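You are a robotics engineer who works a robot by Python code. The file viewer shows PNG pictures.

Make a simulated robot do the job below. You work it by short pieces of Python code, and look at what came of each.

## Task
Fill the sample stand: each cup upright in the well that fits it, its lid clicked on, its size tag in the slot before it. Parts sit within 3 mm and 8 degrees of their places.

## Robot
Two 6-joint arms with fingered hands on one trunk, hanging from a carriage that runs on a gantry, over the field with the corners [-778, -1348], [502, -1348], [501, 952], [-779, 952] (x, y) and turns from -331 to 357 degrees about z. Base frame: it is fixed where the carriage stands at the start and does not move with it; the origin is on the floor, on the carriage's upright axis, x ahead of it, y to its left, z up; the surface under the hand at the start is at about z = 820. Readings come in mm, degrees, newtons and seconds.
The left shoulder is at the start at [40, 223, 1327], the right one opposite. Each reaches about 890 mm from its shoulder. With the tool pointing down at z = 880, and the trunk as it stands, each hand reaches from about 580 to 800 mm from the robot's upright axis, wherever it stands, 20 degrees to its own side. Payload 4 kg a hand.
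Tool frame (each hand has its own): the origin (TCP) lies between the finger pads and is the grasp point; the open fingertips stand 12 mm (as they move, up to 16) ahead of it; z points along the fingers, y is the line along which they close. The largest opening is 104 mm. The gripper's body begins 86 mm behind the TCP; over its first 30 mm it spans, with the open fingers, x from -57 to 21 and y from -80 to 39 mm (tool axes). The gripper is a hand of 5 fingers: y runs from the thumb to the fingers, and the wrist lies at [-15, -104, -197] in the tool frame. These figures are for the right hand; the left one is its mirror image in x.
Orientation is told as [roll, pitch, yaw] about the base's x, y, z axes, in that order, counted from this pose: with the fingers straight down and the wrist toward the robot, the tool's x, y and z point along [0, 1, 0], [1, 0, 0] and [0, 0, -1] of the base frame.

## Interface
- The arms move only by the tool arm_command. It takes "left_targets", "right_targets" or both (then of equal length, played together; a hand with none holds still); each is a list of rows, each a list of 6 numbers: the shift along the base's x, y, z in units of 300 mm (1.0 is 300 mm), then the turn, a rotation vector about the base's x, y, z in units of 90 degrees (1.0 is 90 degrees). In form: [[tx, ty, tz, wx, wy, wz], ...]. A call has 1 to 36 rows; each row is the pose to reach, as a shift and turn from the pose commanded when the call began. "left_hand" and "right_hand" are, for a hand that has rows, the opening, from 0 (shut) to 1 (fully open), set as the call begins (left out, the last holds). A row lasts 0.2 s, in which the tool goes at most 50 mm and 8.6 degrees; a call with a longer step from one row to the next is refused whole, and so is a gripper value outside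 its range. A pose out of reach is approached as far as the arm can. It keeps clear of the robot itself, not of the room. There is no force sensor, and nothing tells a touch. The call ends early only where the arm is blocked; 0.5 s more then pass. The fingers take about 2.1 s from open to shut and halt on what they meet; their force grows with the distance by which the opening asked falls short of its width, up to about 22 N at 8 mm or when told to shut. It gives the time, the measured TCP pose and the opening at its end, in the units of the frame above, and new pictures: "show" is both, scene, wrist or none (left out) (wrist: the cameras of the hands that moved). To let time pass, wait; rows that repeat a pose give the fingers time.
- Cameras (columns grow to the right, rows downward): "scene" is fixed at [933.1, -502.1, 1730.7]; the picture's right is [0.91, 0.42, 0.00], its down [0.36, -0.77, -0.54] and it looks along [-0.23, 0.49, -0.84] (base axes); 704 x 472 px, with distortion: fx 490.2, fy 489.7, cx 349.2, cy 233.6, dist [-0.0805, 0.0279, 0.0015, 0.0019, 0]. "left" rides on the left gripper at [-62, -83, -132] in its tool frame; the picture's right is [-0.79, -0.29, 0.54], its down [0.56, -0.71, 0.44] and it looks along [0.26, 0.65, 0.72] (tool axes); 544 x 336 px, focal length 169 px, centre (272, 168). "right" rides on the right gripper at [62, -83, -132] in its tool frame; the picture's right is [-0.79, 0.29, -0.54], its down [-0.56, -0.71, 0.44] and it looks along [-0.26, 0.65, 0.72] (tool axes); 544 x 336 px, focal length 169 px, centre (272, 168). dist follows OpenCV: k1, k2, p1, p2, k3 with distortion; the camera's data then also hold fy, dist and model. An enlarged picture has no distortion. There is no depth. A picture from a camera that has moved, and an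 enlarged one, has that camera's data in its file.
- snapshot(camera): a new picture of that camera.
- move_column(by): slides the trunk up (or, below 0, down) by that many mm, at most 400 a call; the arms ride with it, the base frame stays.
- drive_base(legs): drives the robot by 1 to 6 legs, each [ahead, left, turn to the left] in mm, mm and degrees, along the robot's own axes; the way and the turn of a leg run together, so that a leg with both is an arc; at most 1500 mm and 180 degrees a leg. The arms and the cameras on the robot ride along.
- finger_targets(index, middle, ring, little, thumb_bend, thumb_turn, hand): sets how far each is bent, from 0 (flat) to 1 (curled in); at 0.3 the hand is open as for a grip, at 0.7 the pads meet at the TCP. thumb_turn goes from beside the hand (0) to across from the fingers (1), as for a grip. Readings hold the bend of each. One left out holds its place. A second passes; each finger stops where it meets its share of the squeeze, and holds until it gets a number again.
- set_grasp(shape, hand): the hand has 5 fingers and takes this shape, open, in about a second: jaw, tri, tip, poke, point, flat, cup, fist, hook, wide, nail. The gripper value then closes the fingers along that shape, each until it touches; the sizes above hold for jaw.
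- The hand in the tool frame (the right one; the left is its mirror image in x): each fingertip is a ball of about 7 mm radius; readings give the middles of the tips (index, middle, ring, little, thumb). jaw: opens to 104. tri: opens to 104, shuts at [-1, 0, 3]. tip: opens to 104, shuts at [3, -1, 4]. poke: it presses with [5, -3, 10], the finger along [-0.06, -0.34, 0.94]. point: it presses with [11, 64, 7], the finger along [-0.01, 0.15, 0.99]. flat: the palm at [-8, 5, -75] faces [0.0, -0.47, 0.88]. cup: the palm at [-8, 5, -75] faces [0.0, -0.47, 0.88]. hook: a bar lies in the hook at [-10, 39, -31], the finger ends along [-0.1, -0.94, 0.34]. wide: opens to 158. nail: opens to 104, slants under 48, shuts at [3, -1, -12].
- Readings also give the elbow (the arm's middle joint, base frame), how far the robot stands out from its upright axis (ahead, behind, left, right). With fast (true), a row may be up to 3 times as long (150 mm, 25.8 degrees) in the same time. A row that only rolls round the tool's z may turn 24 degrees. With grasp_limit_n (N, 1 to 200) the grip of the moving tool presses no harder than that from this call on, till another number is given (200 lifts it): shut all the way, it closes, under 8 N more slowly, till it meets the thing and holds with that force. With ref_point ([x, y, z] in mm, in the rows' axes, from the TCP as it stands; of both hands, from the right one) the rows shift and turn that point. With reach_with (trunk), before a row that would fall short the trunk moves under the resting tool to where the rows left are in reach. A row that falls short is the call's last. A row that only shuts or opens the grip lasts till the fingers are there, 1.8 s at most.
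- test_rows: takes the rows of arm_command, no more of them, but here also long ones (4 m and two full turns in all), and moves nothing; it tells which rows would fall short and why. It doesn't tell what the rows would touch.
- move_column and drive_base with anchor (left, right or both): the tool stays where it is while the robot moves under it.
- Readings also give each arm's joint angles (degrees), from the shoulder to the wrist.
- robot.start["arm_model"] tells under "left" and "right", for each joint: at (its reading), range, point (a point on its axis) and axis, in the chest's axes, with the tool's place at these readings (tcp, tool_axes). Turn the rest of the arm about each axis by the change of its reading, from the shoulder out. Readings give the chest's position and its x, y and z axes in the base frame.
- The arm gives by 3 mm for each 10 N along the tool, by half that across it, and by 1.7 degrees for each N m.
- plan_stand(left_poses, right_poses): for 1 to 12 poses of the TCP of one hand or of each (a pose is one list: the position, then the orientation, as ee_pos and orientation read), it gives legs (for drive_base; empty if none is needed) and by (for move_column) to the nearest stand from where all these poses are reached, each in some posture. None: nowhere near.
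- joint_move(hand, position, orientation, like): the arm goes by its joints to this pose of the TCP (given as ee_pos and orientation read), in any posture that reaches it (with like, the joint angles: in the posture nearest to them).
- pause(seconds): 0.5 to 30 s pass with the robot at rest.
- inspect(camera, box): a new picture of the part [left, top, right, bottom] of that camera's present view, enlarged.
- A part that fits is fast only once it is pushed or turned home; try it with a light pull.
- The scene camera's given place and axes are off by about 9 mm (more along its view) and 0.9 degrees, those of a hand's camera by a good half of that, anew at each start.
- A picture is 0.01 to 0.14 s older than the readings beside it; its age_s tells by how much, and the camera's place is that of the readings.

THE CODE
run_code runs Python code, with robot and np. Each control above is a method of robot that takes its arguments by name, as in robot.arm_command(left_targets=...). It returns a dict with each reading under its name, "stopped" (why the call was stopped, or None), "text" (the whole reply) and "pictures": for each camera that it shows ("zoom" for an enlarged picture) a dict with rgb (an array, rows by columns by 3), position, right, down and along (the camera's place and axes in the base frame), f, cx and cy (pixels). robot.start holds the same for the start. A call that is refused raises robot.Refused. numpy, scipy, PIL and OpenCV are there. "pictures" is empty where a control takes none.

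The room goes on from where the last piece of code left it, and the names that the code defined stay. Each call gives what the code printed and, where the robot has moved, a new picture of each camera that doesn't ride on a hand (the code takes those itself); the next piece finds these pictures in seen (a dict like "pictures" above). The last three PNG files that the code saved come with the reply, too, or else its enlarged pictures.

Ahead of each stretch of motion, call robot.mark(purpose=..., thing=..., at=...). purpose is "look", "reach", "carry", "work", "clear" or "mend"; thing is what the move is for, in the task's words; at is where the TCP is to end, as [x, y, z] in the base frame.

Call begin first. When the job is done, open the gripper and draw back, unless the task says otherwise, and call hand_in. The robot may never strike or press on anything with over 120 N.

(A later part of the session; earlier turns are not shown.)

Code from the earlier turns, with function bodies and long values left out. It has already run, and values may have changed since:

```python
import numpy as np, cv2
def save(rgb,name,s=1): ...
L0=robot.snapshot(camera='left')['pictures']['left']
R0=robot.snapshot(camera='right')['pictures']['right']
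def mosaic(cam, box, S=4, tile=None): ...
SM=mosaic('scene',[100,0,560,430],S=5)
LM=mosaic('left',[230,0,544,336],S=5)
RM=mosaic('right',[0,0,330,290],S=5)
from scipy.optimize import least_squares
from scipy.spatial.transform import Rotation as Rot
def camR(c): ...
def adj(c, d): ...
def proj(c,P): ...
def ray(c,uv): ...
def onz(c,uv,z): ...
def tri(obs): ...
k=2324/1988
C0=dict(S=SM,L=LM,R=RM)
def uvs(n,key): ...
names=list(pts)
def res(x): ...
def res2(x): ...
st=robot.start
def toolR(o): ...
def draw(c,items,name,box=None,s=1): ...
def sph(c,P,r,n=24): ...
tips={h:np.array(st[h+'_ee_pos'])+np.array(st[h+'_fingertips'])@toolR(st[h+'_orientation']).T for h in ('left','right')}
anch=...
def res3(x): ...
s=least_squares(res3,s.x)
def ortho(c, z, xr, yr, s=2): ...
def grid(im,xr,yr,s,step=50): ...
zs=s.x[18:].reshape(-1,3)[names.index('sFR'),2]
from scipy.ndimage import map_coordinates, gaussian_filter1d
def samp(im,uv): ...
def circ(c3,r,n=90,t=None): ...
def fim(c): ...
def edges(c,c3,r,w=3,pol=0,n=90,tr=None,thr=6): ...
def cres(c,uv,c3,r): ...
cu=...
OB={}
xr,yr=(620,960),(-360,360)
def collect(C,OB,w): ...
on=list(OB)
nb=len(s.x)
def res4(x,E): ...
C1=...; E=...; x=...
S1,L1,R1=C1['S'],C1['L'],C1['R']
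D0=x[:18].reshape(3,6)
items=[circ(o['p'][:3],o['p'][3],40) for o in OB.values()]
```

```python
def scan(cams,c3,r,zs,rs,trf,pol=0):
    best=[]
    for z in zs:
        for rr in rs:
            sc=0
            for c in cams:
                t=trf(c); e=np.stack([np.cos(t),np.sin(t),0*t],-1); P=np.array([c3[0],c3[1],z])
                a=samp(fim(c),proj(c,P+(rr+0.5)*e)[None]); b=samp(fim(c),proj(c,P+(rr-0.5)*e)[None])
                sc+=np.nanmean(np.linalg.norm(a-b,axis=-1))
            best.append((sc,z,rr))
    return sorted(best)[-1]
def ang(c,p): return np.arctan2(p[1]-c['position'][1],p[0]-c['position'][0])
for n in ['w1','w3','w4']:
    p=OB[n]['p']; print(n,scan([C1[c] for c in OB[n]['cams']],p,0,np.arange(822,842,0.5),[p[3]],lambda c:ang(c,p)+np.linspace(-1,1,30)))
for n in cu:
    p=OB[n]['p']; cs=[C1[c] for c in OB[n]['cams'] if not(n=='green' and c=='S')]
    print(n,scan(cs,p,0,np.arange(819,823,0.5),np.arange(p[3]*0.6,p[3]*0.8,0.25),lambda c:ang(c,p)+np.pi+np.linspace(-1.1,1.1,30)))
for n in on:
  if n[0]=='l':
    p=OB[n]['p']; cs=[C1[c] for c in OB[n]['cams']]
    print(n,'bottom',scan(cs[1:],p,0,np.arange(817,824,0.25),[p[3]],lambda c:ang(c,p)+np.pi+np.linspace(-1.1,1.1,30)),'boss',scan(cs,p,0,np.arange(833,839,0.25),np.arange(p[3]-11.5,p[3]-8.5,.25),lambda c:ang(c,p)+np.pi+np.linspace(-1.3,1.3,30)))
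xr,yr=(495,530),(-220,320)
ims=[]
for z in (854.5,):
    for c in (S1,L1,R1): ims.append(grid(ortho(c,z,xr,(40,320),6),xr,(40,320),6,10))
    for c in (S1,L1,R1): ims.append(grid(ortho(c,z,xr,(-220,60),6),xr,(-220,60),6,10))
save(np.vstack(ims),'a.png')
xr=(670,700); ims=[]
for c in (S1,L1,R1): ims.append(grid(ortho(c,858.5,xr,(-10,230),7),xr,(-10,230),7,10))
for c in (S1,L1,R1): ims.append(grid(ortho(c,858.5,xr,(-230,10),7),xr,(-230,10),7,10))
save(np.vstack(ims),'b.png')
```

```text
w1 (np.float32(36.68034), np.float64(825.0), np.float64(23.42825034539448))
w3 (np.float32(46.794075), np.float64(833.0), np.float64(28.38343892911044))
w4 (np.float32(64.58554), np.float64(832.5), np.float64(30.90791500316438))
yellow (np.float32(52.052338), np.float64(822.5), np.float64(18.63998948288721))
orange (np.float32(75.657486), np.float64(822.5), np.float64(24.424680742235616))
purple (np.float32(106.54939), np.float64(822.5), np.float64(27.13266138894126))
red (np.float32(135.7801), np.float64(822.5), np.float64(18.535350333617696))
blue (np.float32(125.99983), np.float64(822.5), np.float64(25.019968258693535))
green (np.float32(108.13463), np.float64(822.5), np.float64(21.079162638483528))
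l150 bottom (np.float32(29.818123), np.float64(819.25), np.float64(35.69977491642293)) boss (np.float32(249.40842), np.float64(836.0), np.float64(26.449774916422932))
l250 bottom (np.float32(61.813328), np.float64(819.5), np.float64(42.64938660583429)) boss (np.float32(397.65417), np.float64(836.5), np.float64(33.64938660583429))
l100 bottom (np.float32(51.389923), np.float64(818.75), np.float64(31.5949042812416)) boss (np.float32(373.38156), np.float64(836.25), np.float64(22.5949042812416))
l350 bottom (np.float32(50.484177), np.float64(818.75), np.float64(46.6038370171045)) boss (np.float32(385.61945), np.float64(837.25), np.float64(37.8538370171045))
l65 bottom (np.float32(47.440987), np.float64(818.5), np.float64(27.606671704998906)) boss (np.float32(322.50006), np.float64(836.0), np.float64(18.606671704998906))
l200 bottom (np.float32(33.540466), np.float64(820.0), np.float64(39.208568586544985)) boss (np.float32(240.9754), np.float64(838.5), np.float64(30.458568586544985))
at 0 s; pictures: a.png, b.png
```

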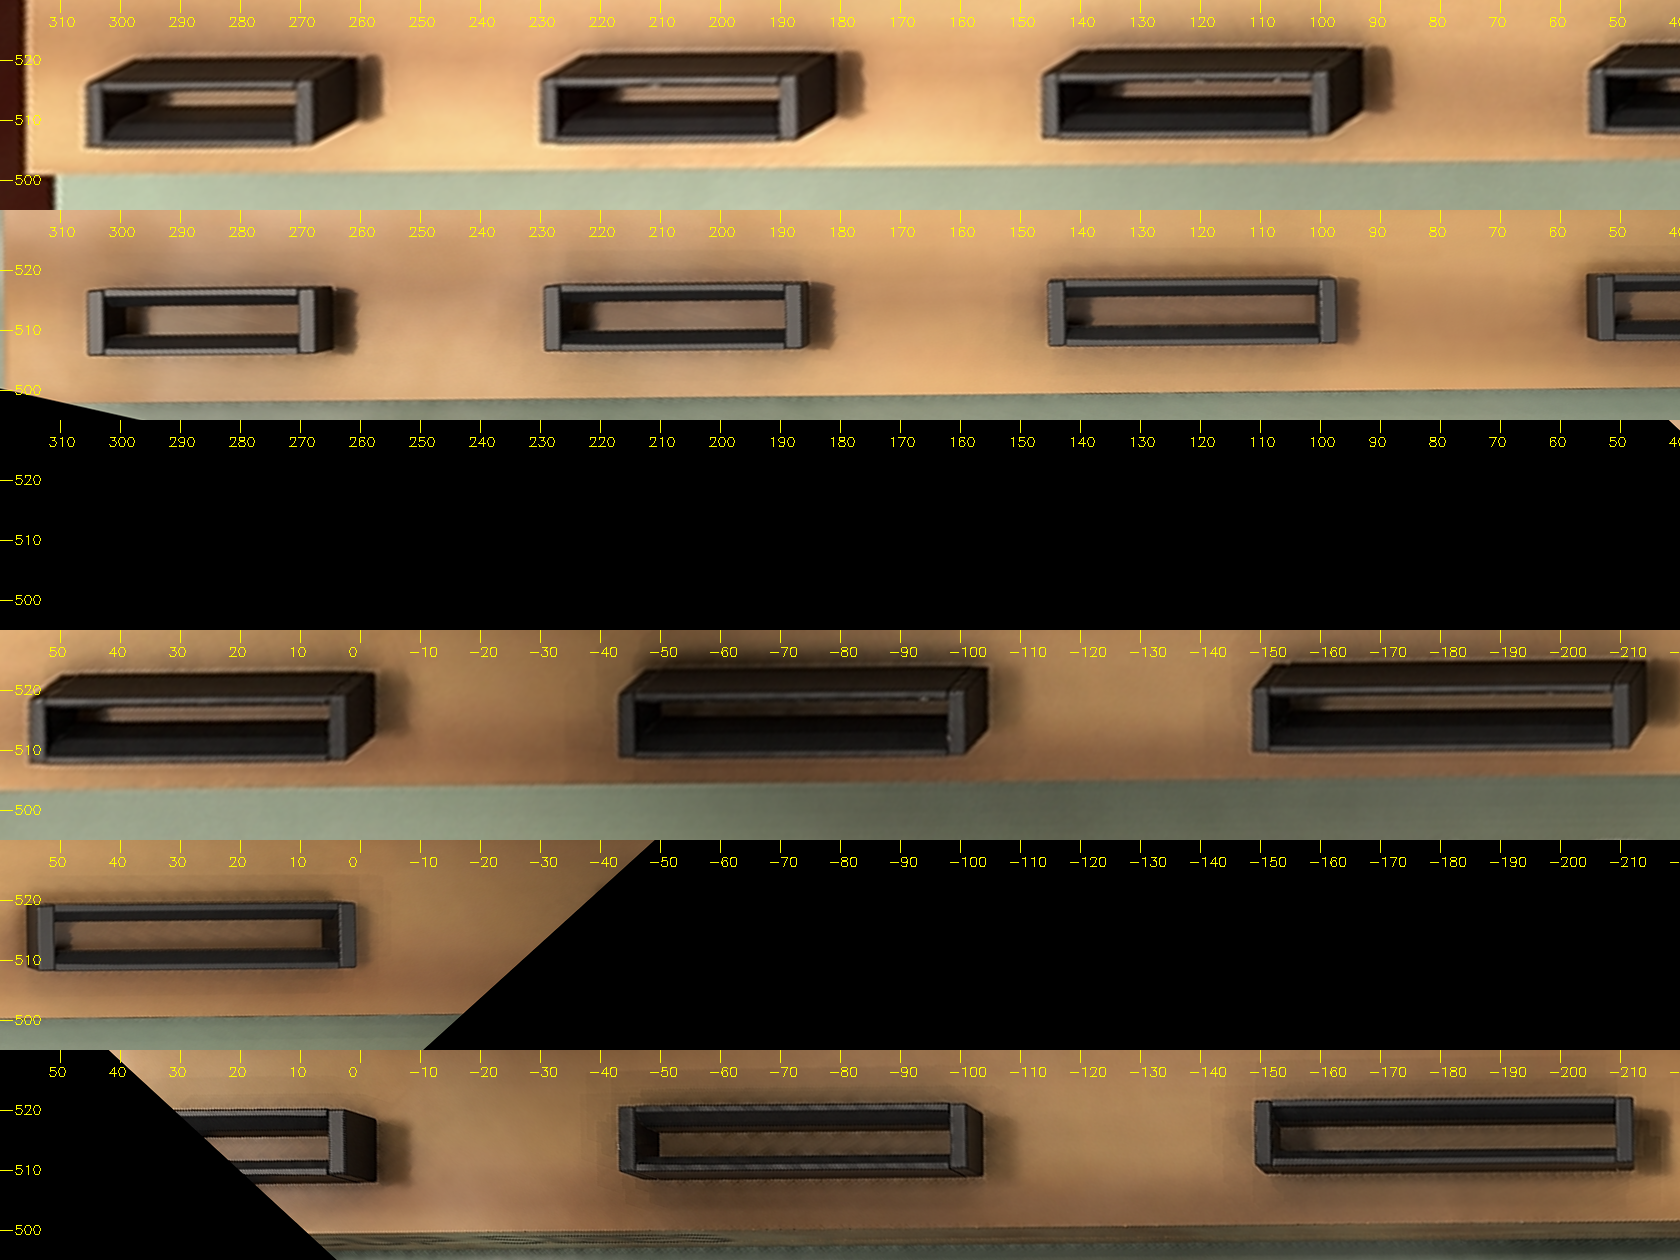

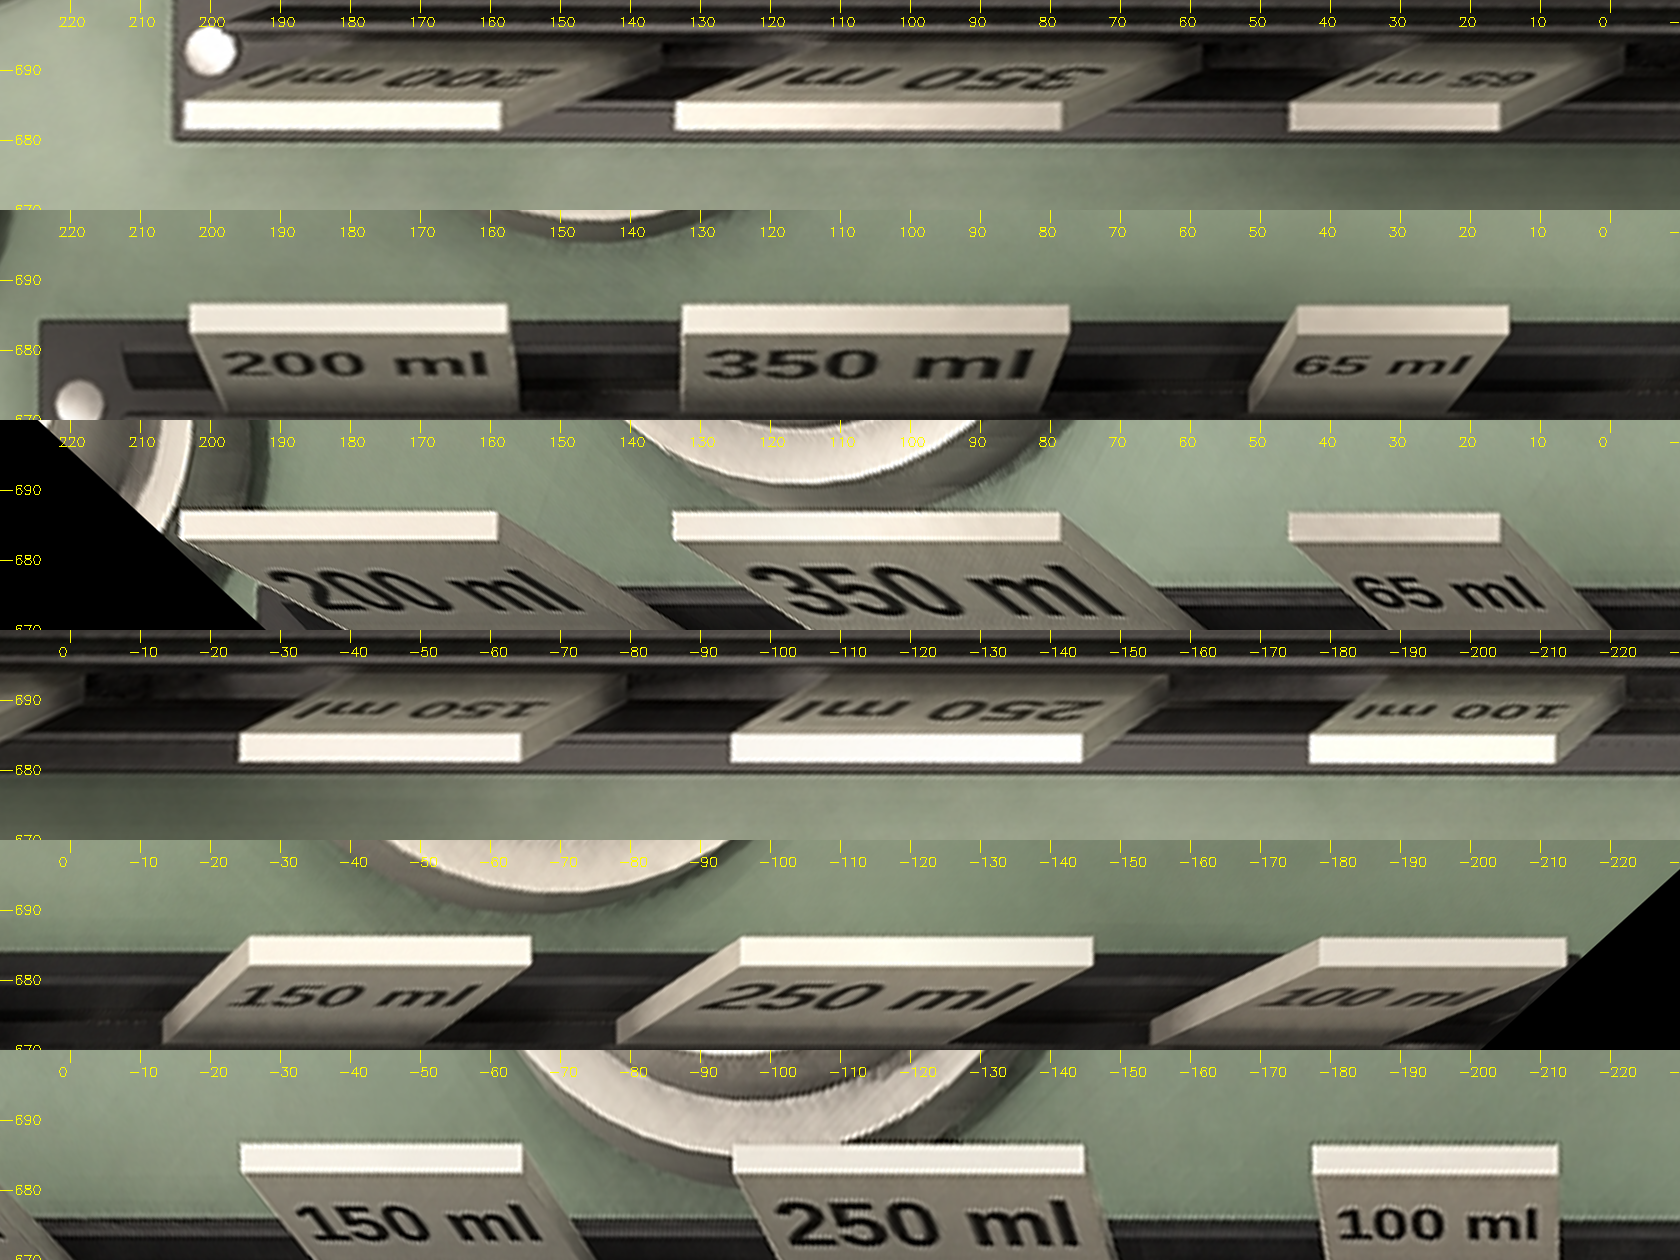

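```python
ZT=820.3
print('table corners',onz(S1,np.array([994,461])*k,ZT),onz(S1,np.array([1903,784])*k,ZT),onz(S1,np.array([1545,1840])*k,ZT))
print('wall floor corner',onz(S1,np.array([1875,600])*k,0), 'skirting top', onz(S1,np.array([1890,568])*k,80))
print('card top corner',tri([(S1,np.array([1423,1745])*k),(adj(R0,D0[2]),np.array([676,153])/2)]))
print('card foot',onz(L1,[1423,155],ZT),onz(L1,[1019,98],ZT),onz(R1,[1348,802],ZT),onz(R1,[1415,640],ZT))
for z in (950,1000,1020,1050): print(z,onz(S1,np.array([1003,1716])*k,z),onz(S1,np.array([1423,1745])*k,z))
print('box corner',onz(S1,np.array([1475,625])*k,0),onz(S1,np.array([1443,155])*k,700))
full=robot.snapshot(camera='scene')['pictures']['scene']
L0a=adj(L0,D0[1]); print('box',tri([(S1,np.array([1443,155])*k),(L0a,np.array([345,565])/2)]))
# kinematic model
AM=robot.start['arm_model']
def fk(h,q):
    m=AM[h]; P=np.array(m['tcp'],float); Rm=np.array(m['tool_axes'],float).T; 
    for i in (6,5,4,3,1,0):
        a=np.array(m['axis'][i]); a=a/np.linalg.norm(a); p=np.array(m['point'][i]); Q=Rot.from_rotvec(a*np.radians(q[i]-m['at'][i])).as_matrix()
        P=p+Q@(P-p); Rm=Q@Rm
    return P,Rm
idx=[0,1,3,4,5,6]
def ik(h,P,Rm,q0=None):
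    m=AM[h]; q=np.array(m['at'] if q0 is None else q0,float); lo=np.array(m['range'])[idx,0]+2; hi=np.array(m['range'])[idx,1]-2
    def f(v):
        q[idx]=v; p,r=fk(h,q); return np.r_[p-P,Rot.from_matrix(r@Rm.T).as_rotvec()*200]
    s_=least_squares(f,np.clip(q[idx],lo+.1,hi-.1),bounds=(lo,hi),max_nfev=40); q[idx]=s_.x
    return q.copy(),np.linalg.norm(s_.fun)
import time; t0=time.time()
for chest in (1226,1326,1426):
    print('chest',chest,'left hand z=870, rows x, cols y -200..400')
    for xx in range(450,900,50):
        print(xx,''.join('#' if ik('left',np.array([xx,yy,870-chest]),toolR([0,0,0]))[1]<1 else '.' for yy in range(-200,401,100)))
print(time.time()-t0)
```

```text
table corners [469.43 342.46 820.3 ] [1047.7   335.88  820.3 ] [1048.37 -283.92  820.3 ]
wall floor corner [1051.64 1343.81    0.  ] skirting top [1049.55 1312.18   80.  ]
card top corner [ 974.58 -338.14 1081.53]
card foot [ 823.14 -337.54  820.3 ] [1008.81 -334.73  820.3 ] [ 822.41 -338.8   820.3 ] [1008.76 -338.01  820.3 ]
950 [ 837.84 -361.51  950.  ] [ 981.76 -303.67  950.  ]
1000 [ 844.4  -370.71 1000.  ] [ 979.09 -316.58 1000.  ]
1020 [ 847.02 -374.39 1020.  ] [ 978.02 -321.75 1020.  ]
1050 [ 850.96 -379.91 1050.  ] [ 976.41 -329.5  1050.  ]
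box corner [ 653.62 1110.15   -0.  ] [574.4  919.43 700.  ]
box [667.15 558.22 962.4 ]
chest 1226 left hand z=870, rows x, cols y -200..400
450 ....###
500 ....###
550 ....###
600 ....###
650 ....###
700 ...####
750 ...####
800 .......
850 .......
chest 1326 left hand z=870, rows x, cols y -200..400
450 ....###
500 ....###
550 ....###
600 ....###
650 ...####
700 ...####
750 ....#..
800 .......
850 .......
chest 1426 left hand z=870, rows x, cols y -200..400
450 ....###
500 ....###
550 ...####
600 ...####
650 ...####
700 .......
750 .......
800 .......
850 .......
9.822048425674438
at 0 s; pictures: none, as the robot has not moved
```

```python
def rod(a,t):
    K=np.array([[0,-a[2],a[1]],[a[2],0,-a[0]],[-a[1],a[0],0]]); return np.eye(3)+np.sin(t)*K+(1-np.cos(t))*K@K
KM={h:dict(a=[np.array(AM[h]['axis'][i])/np.linalg.norm(AM[h]['axis'][i]) for i in idx],p=[np.array(AM[h]['point'][i],float) for i in idx],at=np.array(AM[h]['at'])[idx],rg=np.array(AM[h]['range'])[idx],tcp=np.array(AM[h]['tcp'],float),R=np.array(AM[h]['tool_axes'],float).T) for h in AM}
def fkj(h,v):
    m=KM[h]; Q=np.eye(3); t=np.zeros(3); A=[];Pp=[]
    for a,p,d in zip(m['a'],m['p'],np.radians(v-m['at'])):
        A.append(Q@a);Pp.append(Q@p+t); r=rod(a,d); t=t+Q@(p-r@p); Q=Q@r
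    P=Q@m['tcp']+t; A=np.array(A);Pp=np.array(Pp)
    return P,Q@m['R'],np.vstack([np.cross(A,P-Pp).T,A.T*200]),Pp
def ikf(h,P,Rm,v=None,mg=3):
    m=KM[h]; v=m['at'].copy() if v is None else np.array(v,float)
    for it in range(40):
        p,r,J,_=fkj(h,v); E=Rm@r.T; e=np.r_[P-p,np.array([E[2,1]-E[1,2],E[0,2]-E[2,0],E[1,0]-E[0,1]])*100]
        if np.linalg.norm(e)<0.3: return v,True
        d=np.degrees(np.linalg.solve(J.T@J+np.eye(6)*100,J.T@e)); d*=min(1,20/np.abs(d).max())
        v=np.clip(v+d,m['rg'][:,0]+mg,m['rg'][:,1]-mg)
    return v,False
for yaw in (0,-30):
  for chest in (1226,1326):
    print('yaw',yaw,'chest',chest,'left hand z=870, cols y -150..700 by 50')
    for xx in range(400,900,50):
        print(xx,''.join('#' if ikf('left',np.array([xx,yy,870-chest]),toolR([0,0,yaw]))[1] else '.' for yy in range(-150,701,50)))
p0=np.array(st['left_ee_pos'])
for tgt in ([450,250,870],[510,286,880],[684,181,850],[684,105,850],[514,121,880],[514,150,930]):
    r=robot.test_rows(left_targets=[list((np.array(tgt)-p0)/300)+[0,0,0]]); print(tgt,r['text'],ikf('left',np.array(tgt)-[0,0,1326],toolR([0,0,0])))
```

```text
yaw 0 chest 1226 left hand z=870, cols y -150..700 by 50
400 ........####......
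450 ........######..#.
500 .......###########
550 .......###########
600 ......###########.
650 ......##########..
700 .....#########....
750 ....########......
800 ..................
850 ..................
yaw 0 chest 1326 left hand z=870, cols y -150..700 by 50
400 .......#########..
450 .......###########
500 .......###########
550 ......###########.
600 ......##########..
650 .....##########...
700 .....########.....
750 ..................
800 ..................
850 ..................
yaw -30 chest 1226 left hand z=870, cols y -150..700 by 50
400 .......####.....##
450 .......###########
500 ......###########.
550 ......##########..
600 .....##########...
650 .....#########....
700 ....########......
750 ....######........
800 ..................
850 ..................
yaw -30 chest 1326 left hand z=870, cols y -150..700 by 50
400 ......############
450 ......###########.
500 ......##########..
550 .....##########...
600 .....#########....
650 ....#########.....
700 ...########.......
750 ..................
800 ..................
850 ..................
[450, 250, 870] every row is in reach
left fingertips at the last pose, as now bent (base frame): [[509.0, 238.0, 867.0], [510.0, 259.0, 866.0], [510.0, 280.0, 870.0], [506.0, 304.0, 888.0], [392.0, 249.0, 868.0]] (array([ -3.45,  -4.92, 115.36,  -3.88, -74.85,  -2.18]), True)
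[510, 286, 880] every row is in reach
left fingertips at the last pose, as now bent (base frame): [[569.0, 274.0, 877.0], [570.0, 295.0, 876.0], [570.0, 316.0, 880.0], [566.0, 340.0, 898.0], [452.0, 285.0, 878.0]] (array([  6.25,   3.07, 106.03,   2.73, -75.26,   0.88]), True)
[684, 181, 850] every row is in reach
left fingertips at the last pose, as now bent (base frame): [[743.0, 169.0, 847.0], [744.0, 190.0, 846.0], [744.0, 211.0, 850.0], [740.0, 235.0, 868.0], [626.0, 180.0, 848.0]] (array([ 36.49,  -9.28,  53.5 , -11.57, -53.54,   6.85]), True)
[684, 105, 850] every row is in reach
left fingertips at the last pose, as now bent (base frame): [[743.0, 93.0, 847.0], [744.0, 114.0, 846.0], [744.0, 135.0, 850.0], [740.0, 159.0, 868.0], [626.0, 104.0, 848.0]] (array([ 38.06, -16.51,  47.44, -21.55, -50.59,  14.38]), True)
[514, 121, 880] left hand would fall short: row 1 (row 1: the arm would meet the robot's body; short by 202.0 mm and 0.0 degrees; no clear posture reaches the last pose from here; it does with the tool turned by [-30.0, 0.0, 0.0] degrees about the base axes; with reach_with the robot looks for a place from which the rows are in reach)
left fingertips at the last pose, as now bent (base frame): [[573.0, 109.0, 877.0], [574.0, 130.0, 876.0], [574.0, 151.0, 880.0], [570.0, 175.0, 898.0], [456.0, 120.0, 878.0]] (array([  7.21, -20.  ,  99.55, -25.44, -68.77,  -4.71]), False)
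[514, 150, 930] left hand would fall short: row 1 (row 1: the arm would meet the robot's body; short by 150.0 mm and 0.0 degrees; no clear posture reaches the last pose from here; it does with the tool turned by [11.0, 11.0, 0.0] degrees about the base axes; with reach_with the robot looks for a place from which the rows are in reach)
left fingertips at the last pose, as now bent (base frame): [[573.0, 138.0, 927.0], [574.0, 159.0, 926.0], [574.0, 180.0, 930.0], [570.0, 204.0, 948.0], [456.0, 149.0, 928.0]] (array([ 10.4 , -20.  , 106.87, -22.67, -78.86,  -7.18]), False)
at 0 s; pictures: scene
```

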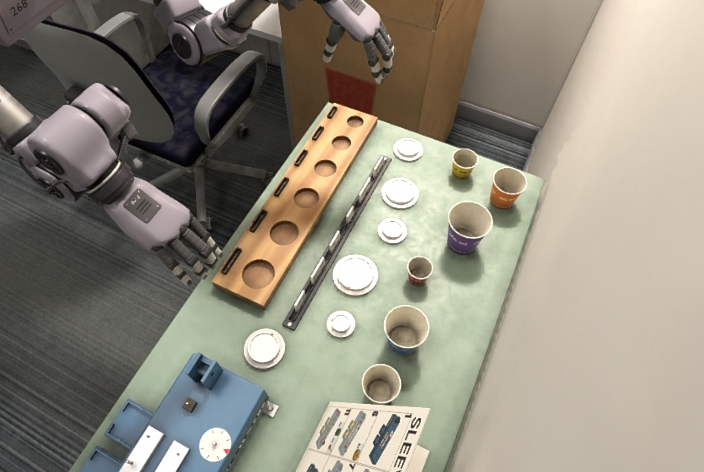

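```python
z=robot.inspect(camera='scene',box=[0,0,300,260])['pictures']['zoom']; save(z['rgb'],'a.png',2); ZA=adj(z,D0[0])
z2=robot.inspect(camera='left',box=[0,150,330,336])['pictures']['zoom']; save(z2['rgb'],'b.png',2)
print(robot.plan_stand(left_poses=[[684,181,850,0,0,0],[684,-195,850,0,0,0],[512,286,875,0,0,0],[516,-181,875,0,0,0]])['text'])
```

```text
legs: None
by: None
at 0 s; pictures: scene, a.png, b.png
```

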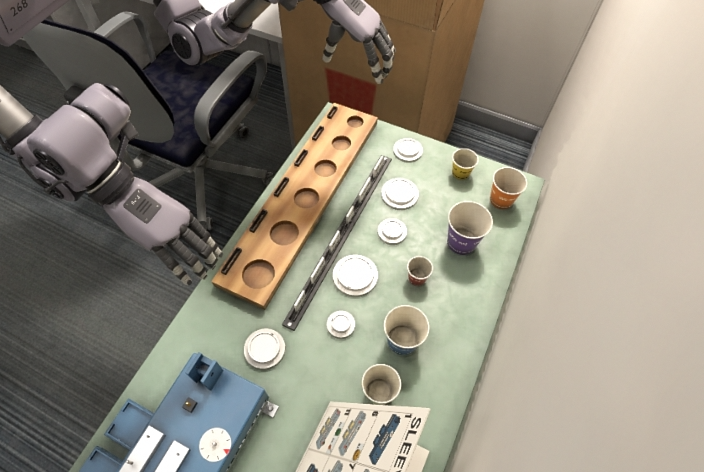

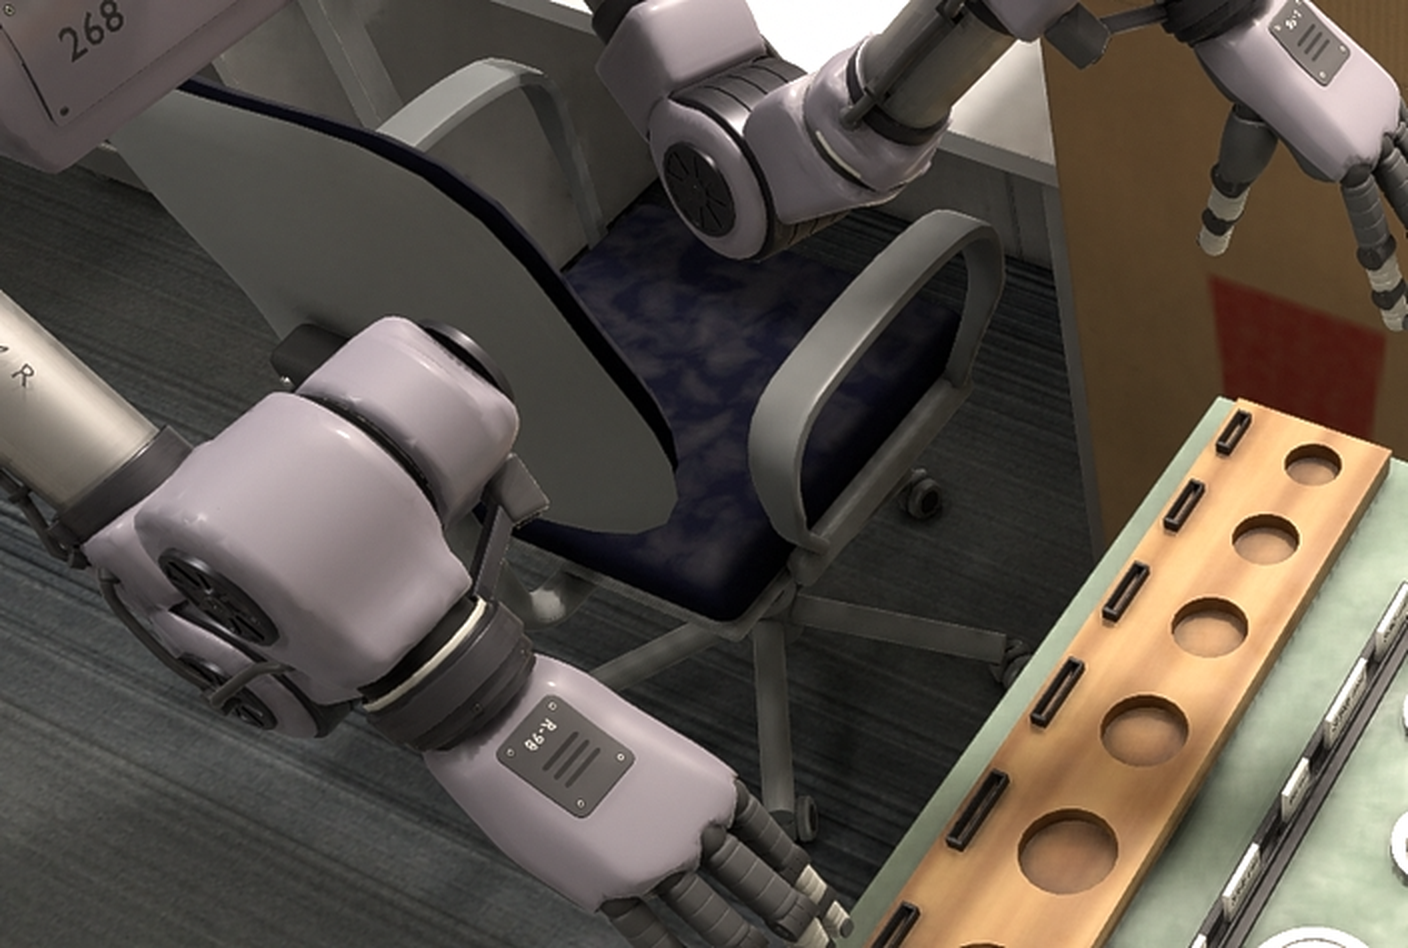

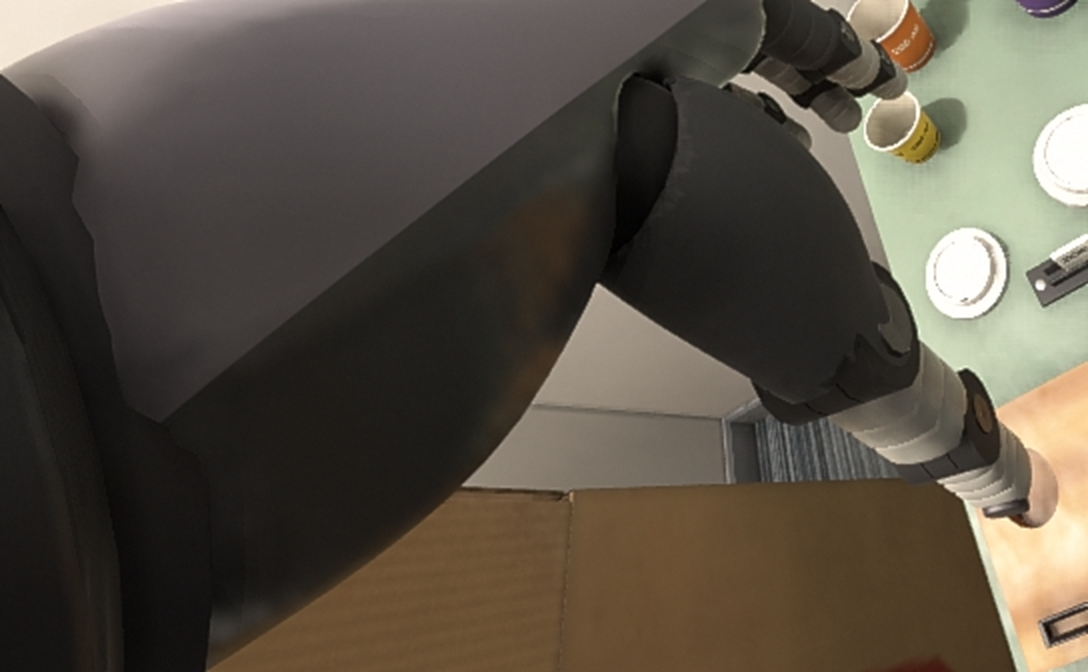

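```python
for nme,uv,zz in [('wheel',(922,515),0),('wheel',(1015,680),0),('wheel',(805,835),0),('hub',(770,615),100),('seat rear right',(730,610),450),('arm R rear',(765,390),650),('arm R front',(960,215),650),('arm L front',(500,65),650)]:
    print(nme,onz(ZA,np.array(uv)/2,zz))
for zz in (800,900,950,1000): print(zz,[onz(ZA,np.array(uv)/2,zz).round() for uv in ((190,85),(420,160),(540,255))])
print('trunk bottom',[onz(ZA,np.array([60,170])/2,zz).round() for zz in (950,1000,1050,1100)])
# self collision boundary
for xx in (450,500,550,600,650,700):
    row=''
    for yy in range(80,260,20):
        r=robot.test_rows(left_targets=[list((np.array([xx,yy,870])-p0)/300)+[0,0,0]]); v,ok=ikf('left',np.array([xx,yy,870-1326]),toolR([0,0,0]),mg=0)
        row+=f" {yy}:{'ok' if r['text'].startswith('every') else '--'}({v[1]:.0f})"
    print(xx,row)
```

```text
wheel [-216.67  726.88    0.  ]
wheel [ 42.98 537.39   0.  ]
wheel [-65.51 224.44   0.  ]
hub [-230.18  432.72  100.  ]
seat rear right [-17.51 219.58 450.  ]
arm R rear [  9.51 330.99 650.  ]
arm R front [ 40.64 614.01 650.  ]
arm L front [-522.34  611.12  650.  ]
800 [array([-550.,  312.,  800.]), array([-293.,  319.,  800.]), array([-120.,  265.,  800.])]
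900 [array([-390.,  224.,  900.]), array([-160.,  230.,  900.]), array([ -6., 182., 900.])]
950 [array([-309.,  180.,  950.]), array([-94., 186., 950.]), array([ 51., 141., 950.])]
1000 [array([-229.,  136., 1000.]), array([ -27.,  141., 1000.]), array([ 108.,   99., 1000.])]
trunk bottom [array([-320.,   64.,  950.]), array([-239.,   28., 1000.]), array([-158.,   -9., 1050.]), array([ -77.,  -45., 1100.])]
450  80:--(-23) 100:--(-23) 120:--(-23) 140:--(-23) 160:--(-23) 180:--(-21) 200:--(-16) 220:--(-12) 240:--(-7)
500  80:--(-23) 100:--(-23) 120:--(-23) 140:--(-23) 160:--(-21) 180:--(-18) 200:--(-14) 220:--(-10) 240:ok(-6)
550  80:--(-23) 100:--(-23) 120:--(-23) 140:--(-21) 160:--(-18) 180:--(-15) 200:--(-12) 220:ok(-8) 240:ok(-5)
600  80:--(-23) 100:--(-23) 120:--(-20) 140:--(-18) 160:--(-15) 180:--(-13) 200:ok(-10) 220:ok(-7) 240:ok(-4)
650  80:--(-21) 100:--(-19) 120:--(-17) 140:ok(-15) 160:ok(-13) 180:ok(-11) 200:ok(-8) 220:ok(-6) 240:ok(-4)
700  80:--(-18) 100:ok(-17) 120:ok(-15) 140:ok(-13) 160:ok(-11) 180:ok(-9) 200:ok(-7) 220:ok(-5) 240:ok(-3)
at 0 s; pictures: scene
```

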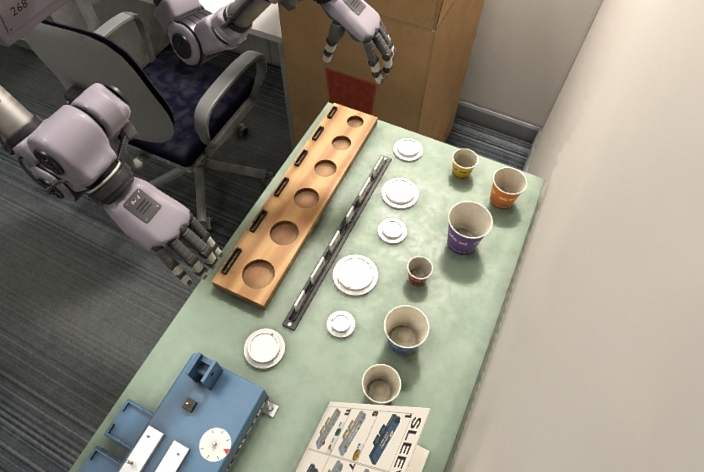

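```python
def rodb(a,t):
    K=np.array([[0,-a[2],a[1]],[a[2],0,-a[0]],[-a[1],a[0],0]]); return np.eye(3)+np.sin(t)[:,None,None]*K+(1-np.cos(t))[:,None,None]*(K@K)
def fkb(h,V):
    m=KM[h]; N=len(V); Q=np.tile(np.eye(3),(N,1,1)); t=np.zeros((N,3)); A=[];Pp=[]; D=np.radians(V-m['at'])
    for i,(a,p) in enumerate(zip(m['a'],m['p'])):
        A.append(Q@a);Pp.append(Q@p+t); r=rodb(a,D[:,i]); t=t+np.einsum('nij,nj->ni',Q,p-r@p); Q=Q@r
    P=Q@m['tcp']+t; A=np.stack(A,1);Pp=np.stack(Pp,1)
    return P,Q@m['R'],np.concatenate([np.cross(A,P[:,None]-Pp),A*200],2).transpose(0,2,1),Pp
def ikb(h,P,Rm,mg=4,it=30):
    m=KM[h]; V=np.tile(np.array([25.,10,90,5,-75,0]),(len(P),1))
    for _ in range(it):
        p,r,J,Pp=fkb(h,V); E=Rm@r.transpose(0,2,1); e=np.c_[P-p,np.stack([E[:,2,1]-E[:,1,2],E[:,0,2]-E[:,2,0],E[:,1,0]-E[:,0,1]],1)*100]
        Jt=J.transpose(0,2,1); d=np.degrees(np.linalg.solve(Jt@J+np.eye(6)*150,Jt@e[...,None])[...,0]); d*=np.minimum(1,20/np.abs(d).max(1))[:,None]
        V=np.clip(V+d,m['rg'][:,0]+mg,m['rg'][:,1]-mg)
    ok=(np.linalg.norm(e,axis=1)<1)&(V[:,1]>np.minimum(-4,-4-0.25*(V[:,0]-0)))&(V[:,2]>30)&(V[:,4]<-25)
    return V,ok,Pp
def Rz(a): return Rot.from_euler('z',a,degrees=True).as_matrix()
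def reach(h,base,poses):
    # base x,y,heading,chest ; poses (N,4): x,y,z,yaw
    poses=np.atleast_2d(np.array(poses,float)); Q=Rz(base[2]); P=(poses[:,:3]-[base[0],base[1],base[3]])@Q
    Rm=Rot.from_euler('z',(poses[:,3]-base[2])[:,None],degrees=True).as_matrix()@toolR([0,0,0])
    return ikb(h,P,Rm)
gx=np.arange(100,851,25); gy=np.arange(0,951,25); gyaw=np.arange(-60,91,15); gz=[-350,-400,-450,-500,-550]
t0=time.time(); TAB={}
X,Y=np.meshgrid(gx,gy,indexing='ij')
for zz in gz:
    for yw in gyaw:
        TAB[zz,yw]=reach('left',[0,0,0,0],np.c_[X.ravel(),Y.ravel(),np.full(X.size,zz),np.full(X.size,yw)])[1].reshape(X.shape)
print(time.time()-t0)
for key in ((-450,0),(-450,30),(-450,60)):
    print(key)
    for i in range(0,len(gx),2): print(gx[i],''.join('#' if v else '.' for v in TAB[key][i]))
```

```text
19.140637397766113
(-450, 0)
100 .......................................
150 .......................................
200 .............#..................#......
250 .............##................##......
300 ...........######.............###......
350 ...........########..........###.......
400 ...........####################........
450 ...........###################.........
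500 ..........###################..........
550 ..........#################............
600 .........################..............
650 ........##############.................
700 ......############.....................
750 .......................................
800 .......................................
850 .......................................
(-450, 30)
100 .......................................
150 .......................................
200 .............###..................#....
250 .............#####................#....
300 .............######...............#....
350 .............#########.........###.....
400 .............####################......
450 .............###################.......
500 ............###################........
550 ...........##################..........
600 ..........#################............
650 .........###############...............
700 .......############....................
750 .......................................
800 .......................................
850 .......................................
(-450, 60)
100 .......................................
150 ..............###......................
200 ..............#####....................
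250 ..............######...............##..
300 ..............########..........####...
350 ..............#####################....
400 ..............####################.....
450 ..............###################......
500 .............##################........
550 ............#################..........
600 ...........###############.............
650 .........#############.................
700 .......................................
750 .......................................
800 .......................................
850 .......................................
at 0 s; pictures: none, as the robot has not moved
```

```python
sizes=[65,100,150,200,250,350]
cupname={65:'red',100:'yellow',150:'green',200:'orange',250:'blue',350:'purple'}
TAGY={200:180.7,350:105.4,65:30.0,150:-44.6,250:-119.6,100:-194.7}
WELL={s_:OB[f'w{i}']['p'].copy() for i,s_ in enumerate(sizes)}
CUP={s_:OB[cupname[s_]]['p'].copy() for s_ in sizes}; LID={s_:OB[f'l{s_}']['p'].copy() for s_ in sizes}
def batch(h,bases,poses,it=40):
    bases=np.array(bases,float); poses=np.array(poses,float); B,N=len(bases),len(poses)
    d=poses[None,:,:3]-bases[:,None,[0,1,3]]; c,s_=np.cos(np.radians(bases[:,2]))[:,None],np.sin(np.radians(bases[:,2]))[:,None]
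    P=np.stack([c*d[...,0]+s_*d[...,1],-s_*d[...,0]+c*d[...,1],d[...,2]],-1).reshape(-1,3)
    yw=(poses[None,:,3]-bases[:,None,2]).ravel()
    V,ok,_=ikb(h,P,Rot.from_euler('z',yw[:,None],degrees=True).as_matrix()@toolR([0,0,0]),it=it)
    return V.reshape(B,N,6),ok.reshape(B,N)
poses=[[683.7,TAGY[s_],850,0] for s_ in sizes]+[[WELL[s_][0]-63.3,WELL[s_][1],880,0] for s_ in sizes]
bases=[]
for sx in range(0,260,40):
    for sy in range(-260,60,40):
        for hd in (-45,-30,-15,0):
            for ch in (1226,1276,1326):
                sh=Rz(hd)@[40,223,0]; bases.append([sx-sh[0],sy-sh[1],hd,ch])
V,ok=batch('left',bases,poses)
sc=(ok[:,:6]&ok[:,6:]).sum(1)
for i in np.argsort(-sc)[:25]: print(np.round(bases[i]),ok[i].astype(int),'elbow',V[i,:,2].min().round(),V[i,:,2].max().round(),'q2',V[i,:,1].min().round(),V[i,:,1].max().round(),'q5',V[i,:,4].max().round())
```

```text
[  80. -443.    0. 1276.] [1 1 1 1 1 1 1 1 1 1 1 1] elbow 31.0 126.0 q2 -3.0 81.0 q5 -27.0
[ -96. -305.  -15. 1226.] [1 1 1 0 1 1 1 1 1 1 1 1] elbow 25.0 110.0 q2 -4.0 82.0 q5 -36.0
[  80. -403.    0. 1276.] [1 1 1 1 1 1 1 1 1 1 1 0] elbow 52.0 126.0 q2 -14.0 80.0 q5 -28.0
[  80. -403.    0. 1326.] [1 1 1 1 1 1 1 1 1 1 1 0] elbow 37.0 119.0 q2 -12.0 63.0 q5 -39.0
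[ -96. -185.  -15. 1226.] [1 1 1 1 1 1 1 1 1 1 1 0] elbow 34.0 110.0 q2 -19.0 75.0 q5 -45.0
[  80. -483.    0. 1276.] [1 1 1 0 1 1 1 1 1 1 1 1] elbow 26.0 126.0 q2 3.0 80.0 q5 -28.0
[ -96. -225.  -15. 1226.] [1 1 1 1 1 1 1 1 1 1 1 0] elbow 42.0 110.0 q2 -17.0 83.0 q5 -35.0
[ 120. -443.    0. 1326.] [1 1 1 1 1 1 1 1 0 1 1 1] elbow 41.0 126.0 q2 -3.0 75.0 q5 -22.0
[  80. -443.    0. 1326.] [1 1 1 0 1 1 1 1 1 1 1 1] elbow 27.0 119.0 q2 -3.0 63.0 q5 -40.0
[  40. -443.    0. 1276.] [1 1 1 0 1 1 1 1 1 1 1 1] elbow 26.0 119.0 q2 -3.0 61.0 q5 -51.0
[  40. -443.    0. 1226.] [1 1 1 0 1 1 1 1 1 1 1 1] elbow 25.0 123.0 q2 -3.0 72.0 q5 -47.0
[ -56. -265.  -15. 1326.] [1 1 1 1 1 1 1 1 1 1 1 0] elbow 30.0 107.0 q2 -12.0 67.0 q5 -33.0
[ -56. -225.  -15. 1326.] [1 1 1 1 1 1 1 1 1 1 1 0] elbow 41.0 107.0 q2 -18.0 65.0 q5 -35.0
[  40. -403.    0. 1226.] [1 1 1 1 1 1 1 1 1 1 1 0] elbow 41.0 124.0 q2 -13.0 72.0 q5 -47.0
[ -56. -305.  -15. 1326.] [1 1 1 0 1 1 1 1 1 1 1 1] elbow 26.0 107.0 q2 -5.0 67.0 q5 -34.0
[ -40. -323.    0. 1276.] [1 1 1 0 1 0 1 1 1 1 1 0] elbow 10.0 102.0 q2 -19.0 45.0 q5 -42.0
[ 120. -483.    0. 1326.] [1 1 1 0 1 1 1 1 0 1 1 1] elbow 29.0 125.0 q2 3.0 77.0 q5 -20.0
[ -96. -265.  -15. 1226.] [1 1 1 0 1 1 1 1 1 1 1 0] elbow 29.0 110.0 q2 -10.0 83.0 q5 -34.0
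[ -96. -185.  -15. 1276.] [1 0 1 1 1 1 1 1 1 1 1 0] elbow 16.0 105.0 q2 -19.0 61.0 q5 -43.0
[ -96. -225.  -15. 1276.] [1 1 1 0 1 1 1 1 1 1 1 0] elbow 26.0 105.0 q2 -15.0 65.0 q5 -45.0
[  80. -483.    0. 1326.] [1 1 1 0 1 1 0 1 1 1 1 1] elbow 26.0 119.0 q2 2.0 62.0 q5 -39.0
[ -16. -265.  -15. 1326.] [1 1 1 1 1 1 0 1 1 1 1 0] elbow 56.0 114.0 q2 -15.0 84.0 q5 -6.0
[ -16. -225.  -15. 1326.] [1 1 1 1 1 1 0 1 1 1 1 0] elbow 57.0 114.0 q2 -19.0 82.0 q5 -12.0
[  80. -483.    0. 1226.] [1 1 1 0 1 1 1 1 0 0 1 1] elbow 21.0 131.0 q2 3.0 100.0 q5 -15.0
[ -96. -265.  -15. 1276.] [1 1 1 0 1 1 1 1 1 1 1 0] elbow 24.0 105.0 q2 -10.0 67.0 q5 -43.0
at 0 s; pictures: none, as the robot has not moved
```

```python
H={s_:CUP[s_][2]-ZT for s_ in sizes}; ZW=832.7
yws=[-30,0,30]
pk=[[CUP[s_][0],CUP[s_][1],CUP[s_][2]-10,y_] for s_ in sizes for y_ in yws]
pl=[[WELL[s_][0],WELL[s_][1],ZW+H[s_]+10,y_] for s_ in sizes for y_ in yws]
bases=[]
for sx in range(160,341,30):
    for sy in range(-160,161,40):
        for hd in (-60,-45,-30,-15,0):
            for ch in (1276,1326):
                sh=Rz(hd)@[40,223,0]; bases.append([sx-sh[0],sy-sh[1],hd,ch])
t0=time.time(); V,ok=batch('left',bases,pk+pl,it=50); print(time.time()-t0)
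okp=ok[:,:18].reshape(-1,6,3); okq=ok[:,18:].reshape(-1,6,3)
sc=(okp.any(2)&okq.any(2)).sum(1)+0.01*ok.sum(1)
for i in np.argsort(-sc)[:20]: print(np.round(bases[i]),' '.join(''.join(map(str,a)) for a in okp[i].astype(int)),'|',' '.join(''.join(map(str,a)) for a in okq[i].astype(int)))
```

```text
9.16171407699585
[ 180. -383.    0. 1326.] 111 000 100 000 111 000 | 111 101 001 111 111 000
[ 150. -383.    0. 1276.] 011 000 010 000 111 000 | 111 100 001 111 111 100
[  67.    3.  -60. 1326.] 111 000 000 011 111 111 | 000 000 000 001 111 111
[  67.   83.  -60. 1326.] 111 000 000 011 100 111 | 000 000 001 111 111 100
[ 124.  -49.  -45. 1326.] 111 000 100 011 111 111 | 000 000 001 011 100 000
[  67.   43.  -60. 1326.] 111 000 000 010 110 111 | 000 000 000 011 111 100
[  67.   83.  -60. 1276.] 111 000 000 110 110 111 | 000 000 000 010 110 100
[ 180. -343.    0. 1276.] 111 000 100 000 111 000 | 100 000 001 111 110 000
[  37.   83.  -60. 1276.] 111 000 000 010 100 111 | 000 000 000 010 110 111
[  64. -169.  -45. 1326.] 111 011 110 000 111 111 | 000 000 000 000 011 111
[  94. -129.  -45. 1326.] 111 101 110 000 111 111 | 000 000 000 001 111 100
[ 134. -133.  -30. 1326.] 111 111 100 000 111 111 | 000 000 001 111 100 000
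[ 180. -343.    0. 1326.] 111 000 000 000 111 000 | 101 101 111 111 110 000
[ 124. -129.  -45. 1326.] 111 100 111 011 111 111 | 000 000 000 001 011 000
[  94. -209.  -45. 1326.] 111 011 111 000 111 111 | 000 000 000 000 001 111
[  94.   -9.  -45. 1326.] 111 011 000 011 110 111 | 000 000 001 111 100 000
[ 134.  -53.  -30. 1326.] 111 111 000 011 110 111 | 000 001 011 100 000 000
[ 184. -165.  -15. 1326.] 111 111 100 000 110 111 | 000 001 011 110 000 000
[  94.   31.  -45. 1326.] 111 111 000 011 100 111 | 000 001 011 110 000 000
[ 124.   31.  -45. 1326.] 111 011 000 111 110 111 | 000 001 011 100 000 000
at 0 s; pictures: none, as the robot has not moved
```

```python
ST=dict(st); DL=D0[1].copy(); DS=D0[0].copy()
CMD=dict(p=np.array([614.6,191.7,1100.1]),R=toolR([0,0,0]))
LOG=[]
def upd(r):
    ST.update({k_:v for k_,v in r.items() if k_!='pictures'}); return r
def show(r=None):
    r=r or ST
    print('t',r['clock'],'stopped',r.get('stopped'),'tcp',r['left_ee_pos'],r['left_orientation'],'cmd',CMD['p'].round(1),'open',r['left_opening'],'q',r['left_joint angles'],'base',r['robot x, y, heading'],'chest',r['chest position'][2])
def path(wps,vmax=42,acc=16,v0=6,v1=4,blend=25,ori=None,minrows=1):
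    W=[CMD['p'].copy()]+[np.array(w,float) for w in wps]
    pts=[W[0]]
    for i in range(1,len(W)-1):
        a,b,c=W[i-1],W[i],W[i+1]; bl=blend[i-1] if hasattr(blend,'__len__') else blend
        la,lc=np.linalg.norm(b-a),np.linalg.norm(c-b)
        ra=min(bl,la*(0.9 if i==1 else 0.5)); rc=min(bl,lc*(0.9 if i==len(W)-2 else 0.5))
        A=b+(a-b)/max(la,1e-6)*ra; Cc=b+(c-b)/max(lc,1e-6)*rc
        pts+=[(1-t)**2*A+2*t*(1-t)*b+t*t*Cc for t in np.linspace(0,1,12)]
    pts.append(W[-1]); pts=np.array(pts); S=np.r_[0,np.cumsum(np.linalg.norm(np.diff(pts,axis=0),axis=1))]; L=max(S[-1],1e-6)
    ss=np.linspace(0,L,400); v=np.minimum(vmax,np.minimum(np.sqrt(v0**2+2*acc*ss),np.sqrt(v1**2+2*acc*(L-ss))))
    T=np.r_[0,np.cumsum(np.diff(ss)/(0.5*(v[1:]+v[:-1])))]
    rv=np.zeros(3) if ori is None else Rot.from_matrix(toolR(ori)@CMD['R'].T).as_rotvec()
    N=max(minrows,int(np.ceil(T[-1])),int(np.ceil(np.degrees(np.linalg.norm(rv))/4)))
    sN=np.interp(np.arange(1,N+1)/N*T[-1],T,ss); Pn=np.stack([np.interp(sN,S,pts[:,j]) for j in range(3)],1)
    u=np.clip((sN/L-0.08)/0.84,0,1) if L>80 else np.arange(1,N+1)/N
    return Pn,u[:,None]*rv
def rows_of(Pn,Rv): return np.c_[(Pn-CMD['p'])/300,np.degrees(Rv)/90].tolist()
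def go(wps,hand=None,lim=None,hold=0,test=True,**kw):
    Pn,Rv=path(wps,**kw)
    if hold: Pn=np.vstack([Pn]+[Pn[-1:]]*hold); Rv=np.vstack([Rv]+[Rv[-1:]]*hold)
    rows=rows_of(Pn,Rv)
    if test:
        t=robot.test_rows(left_targets=rows)['text']
        if not t.startswith('every'): raise RuntimeError(t)
    a=dict(left_targets=rows)
    if hand is not None: a['left_hand']=float(hand)
    if lim is not None: a['grasp_limit_n']=lim
    r=upd(robot.arm_command(**a))
    CMD['p']=Pn[-1].copy(); CMD['R']=Rot.from_rotvec(Rv[-1]).as_matrix()@CMD['R']
    LOG.append((CMD['p'].copy(),np.array(r['left_ee_pos'])))
    show(r)
    if r['stopped']: print(r['text']); raise RuntimeError('stopped')
    return r
def grip(o,lim=None):
    a=dict(left_targets=[[0]*6],left_hand=float(o))
    if lim is not None: a['grasp_limit_n']=lim
    r=upd(robot.arm_command(**a)); show(r); print(' tips',r['left_fingertips']); return r
robot.mark(purpose='reach',thing='200 ml size tag',at=[683.7,181,855])
r=upd(robot.set_grasp(shape='tri',hand='left')); print(r['left_fingertips'],r['left_bend'])
r=go([[683.7,180.7,950],[683.7,180.7,880]],hand=0.22,blend=60)
print(r['left_fingertips'],r['left_bend'])
def hcam(box=[170,60,470,336],S=4): return adj(mosaic('left',box,S),DL)
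def scam(P,half=45,S=6):
    u=proj(dict(S1,f=490.2,cx=349.2,cy=233.6),np.array(P,float)); 
    xn=(u-[349.2,233.6])/490.2; u=[349.2,233.6]+xn*(1-0.0805*xn@xn+0.0279*(xn@xn)**2)*490.2
    hw,hh=half*704/472,half
    z=robot.inspect(camera='scene',box=[int(max(0,u[0]-hw)),int(max(0,u[1]-hh)),int(min(704,u[0]+hw)),int(min(472,u[1]+hh))])['pictures']['zoom']
    return adj(z,DS)
hc=hcam([200,40,544,336]); sc_=scam([684,181,890],60)
save(hc['rgb'],'a.png'); save(sc_['rgb'],'b.png',1.5)
```

```text
[[-11.1, 58.4, 3.4], [10.4, 58.6, 4.5], [25.9, -6.1, -50.1], [41.9, -10.5, -55.8], [0.1, -58.7, 2.6]] [0.3, 0.3, 0.92, 0.92, 0.3, 0.98]
t 3.0 stopped None tcp [684.8, 179.0, 879.6] [-0.1, 0.0, 0.0] cmd [683.7 180.7 880. ] open 21.9 q [36.5, -9.9, 0.0, 59.0, -11.5, -59.0, 5.9] base [1.0, -1.0, -0.2] chest 1326.0
[[-7.1, 19.1, 3.9], [9.8, 18.0, 4.1], [25.5, -7.6, -55.5], [42.0, -9.4, -61.4], [0.1, -18.9, 3.0]] [0.61, 0.62, 0.95, 0.96, 0.62, 1.0]
at 3 s; pictures: scene, a.png, b.png
```

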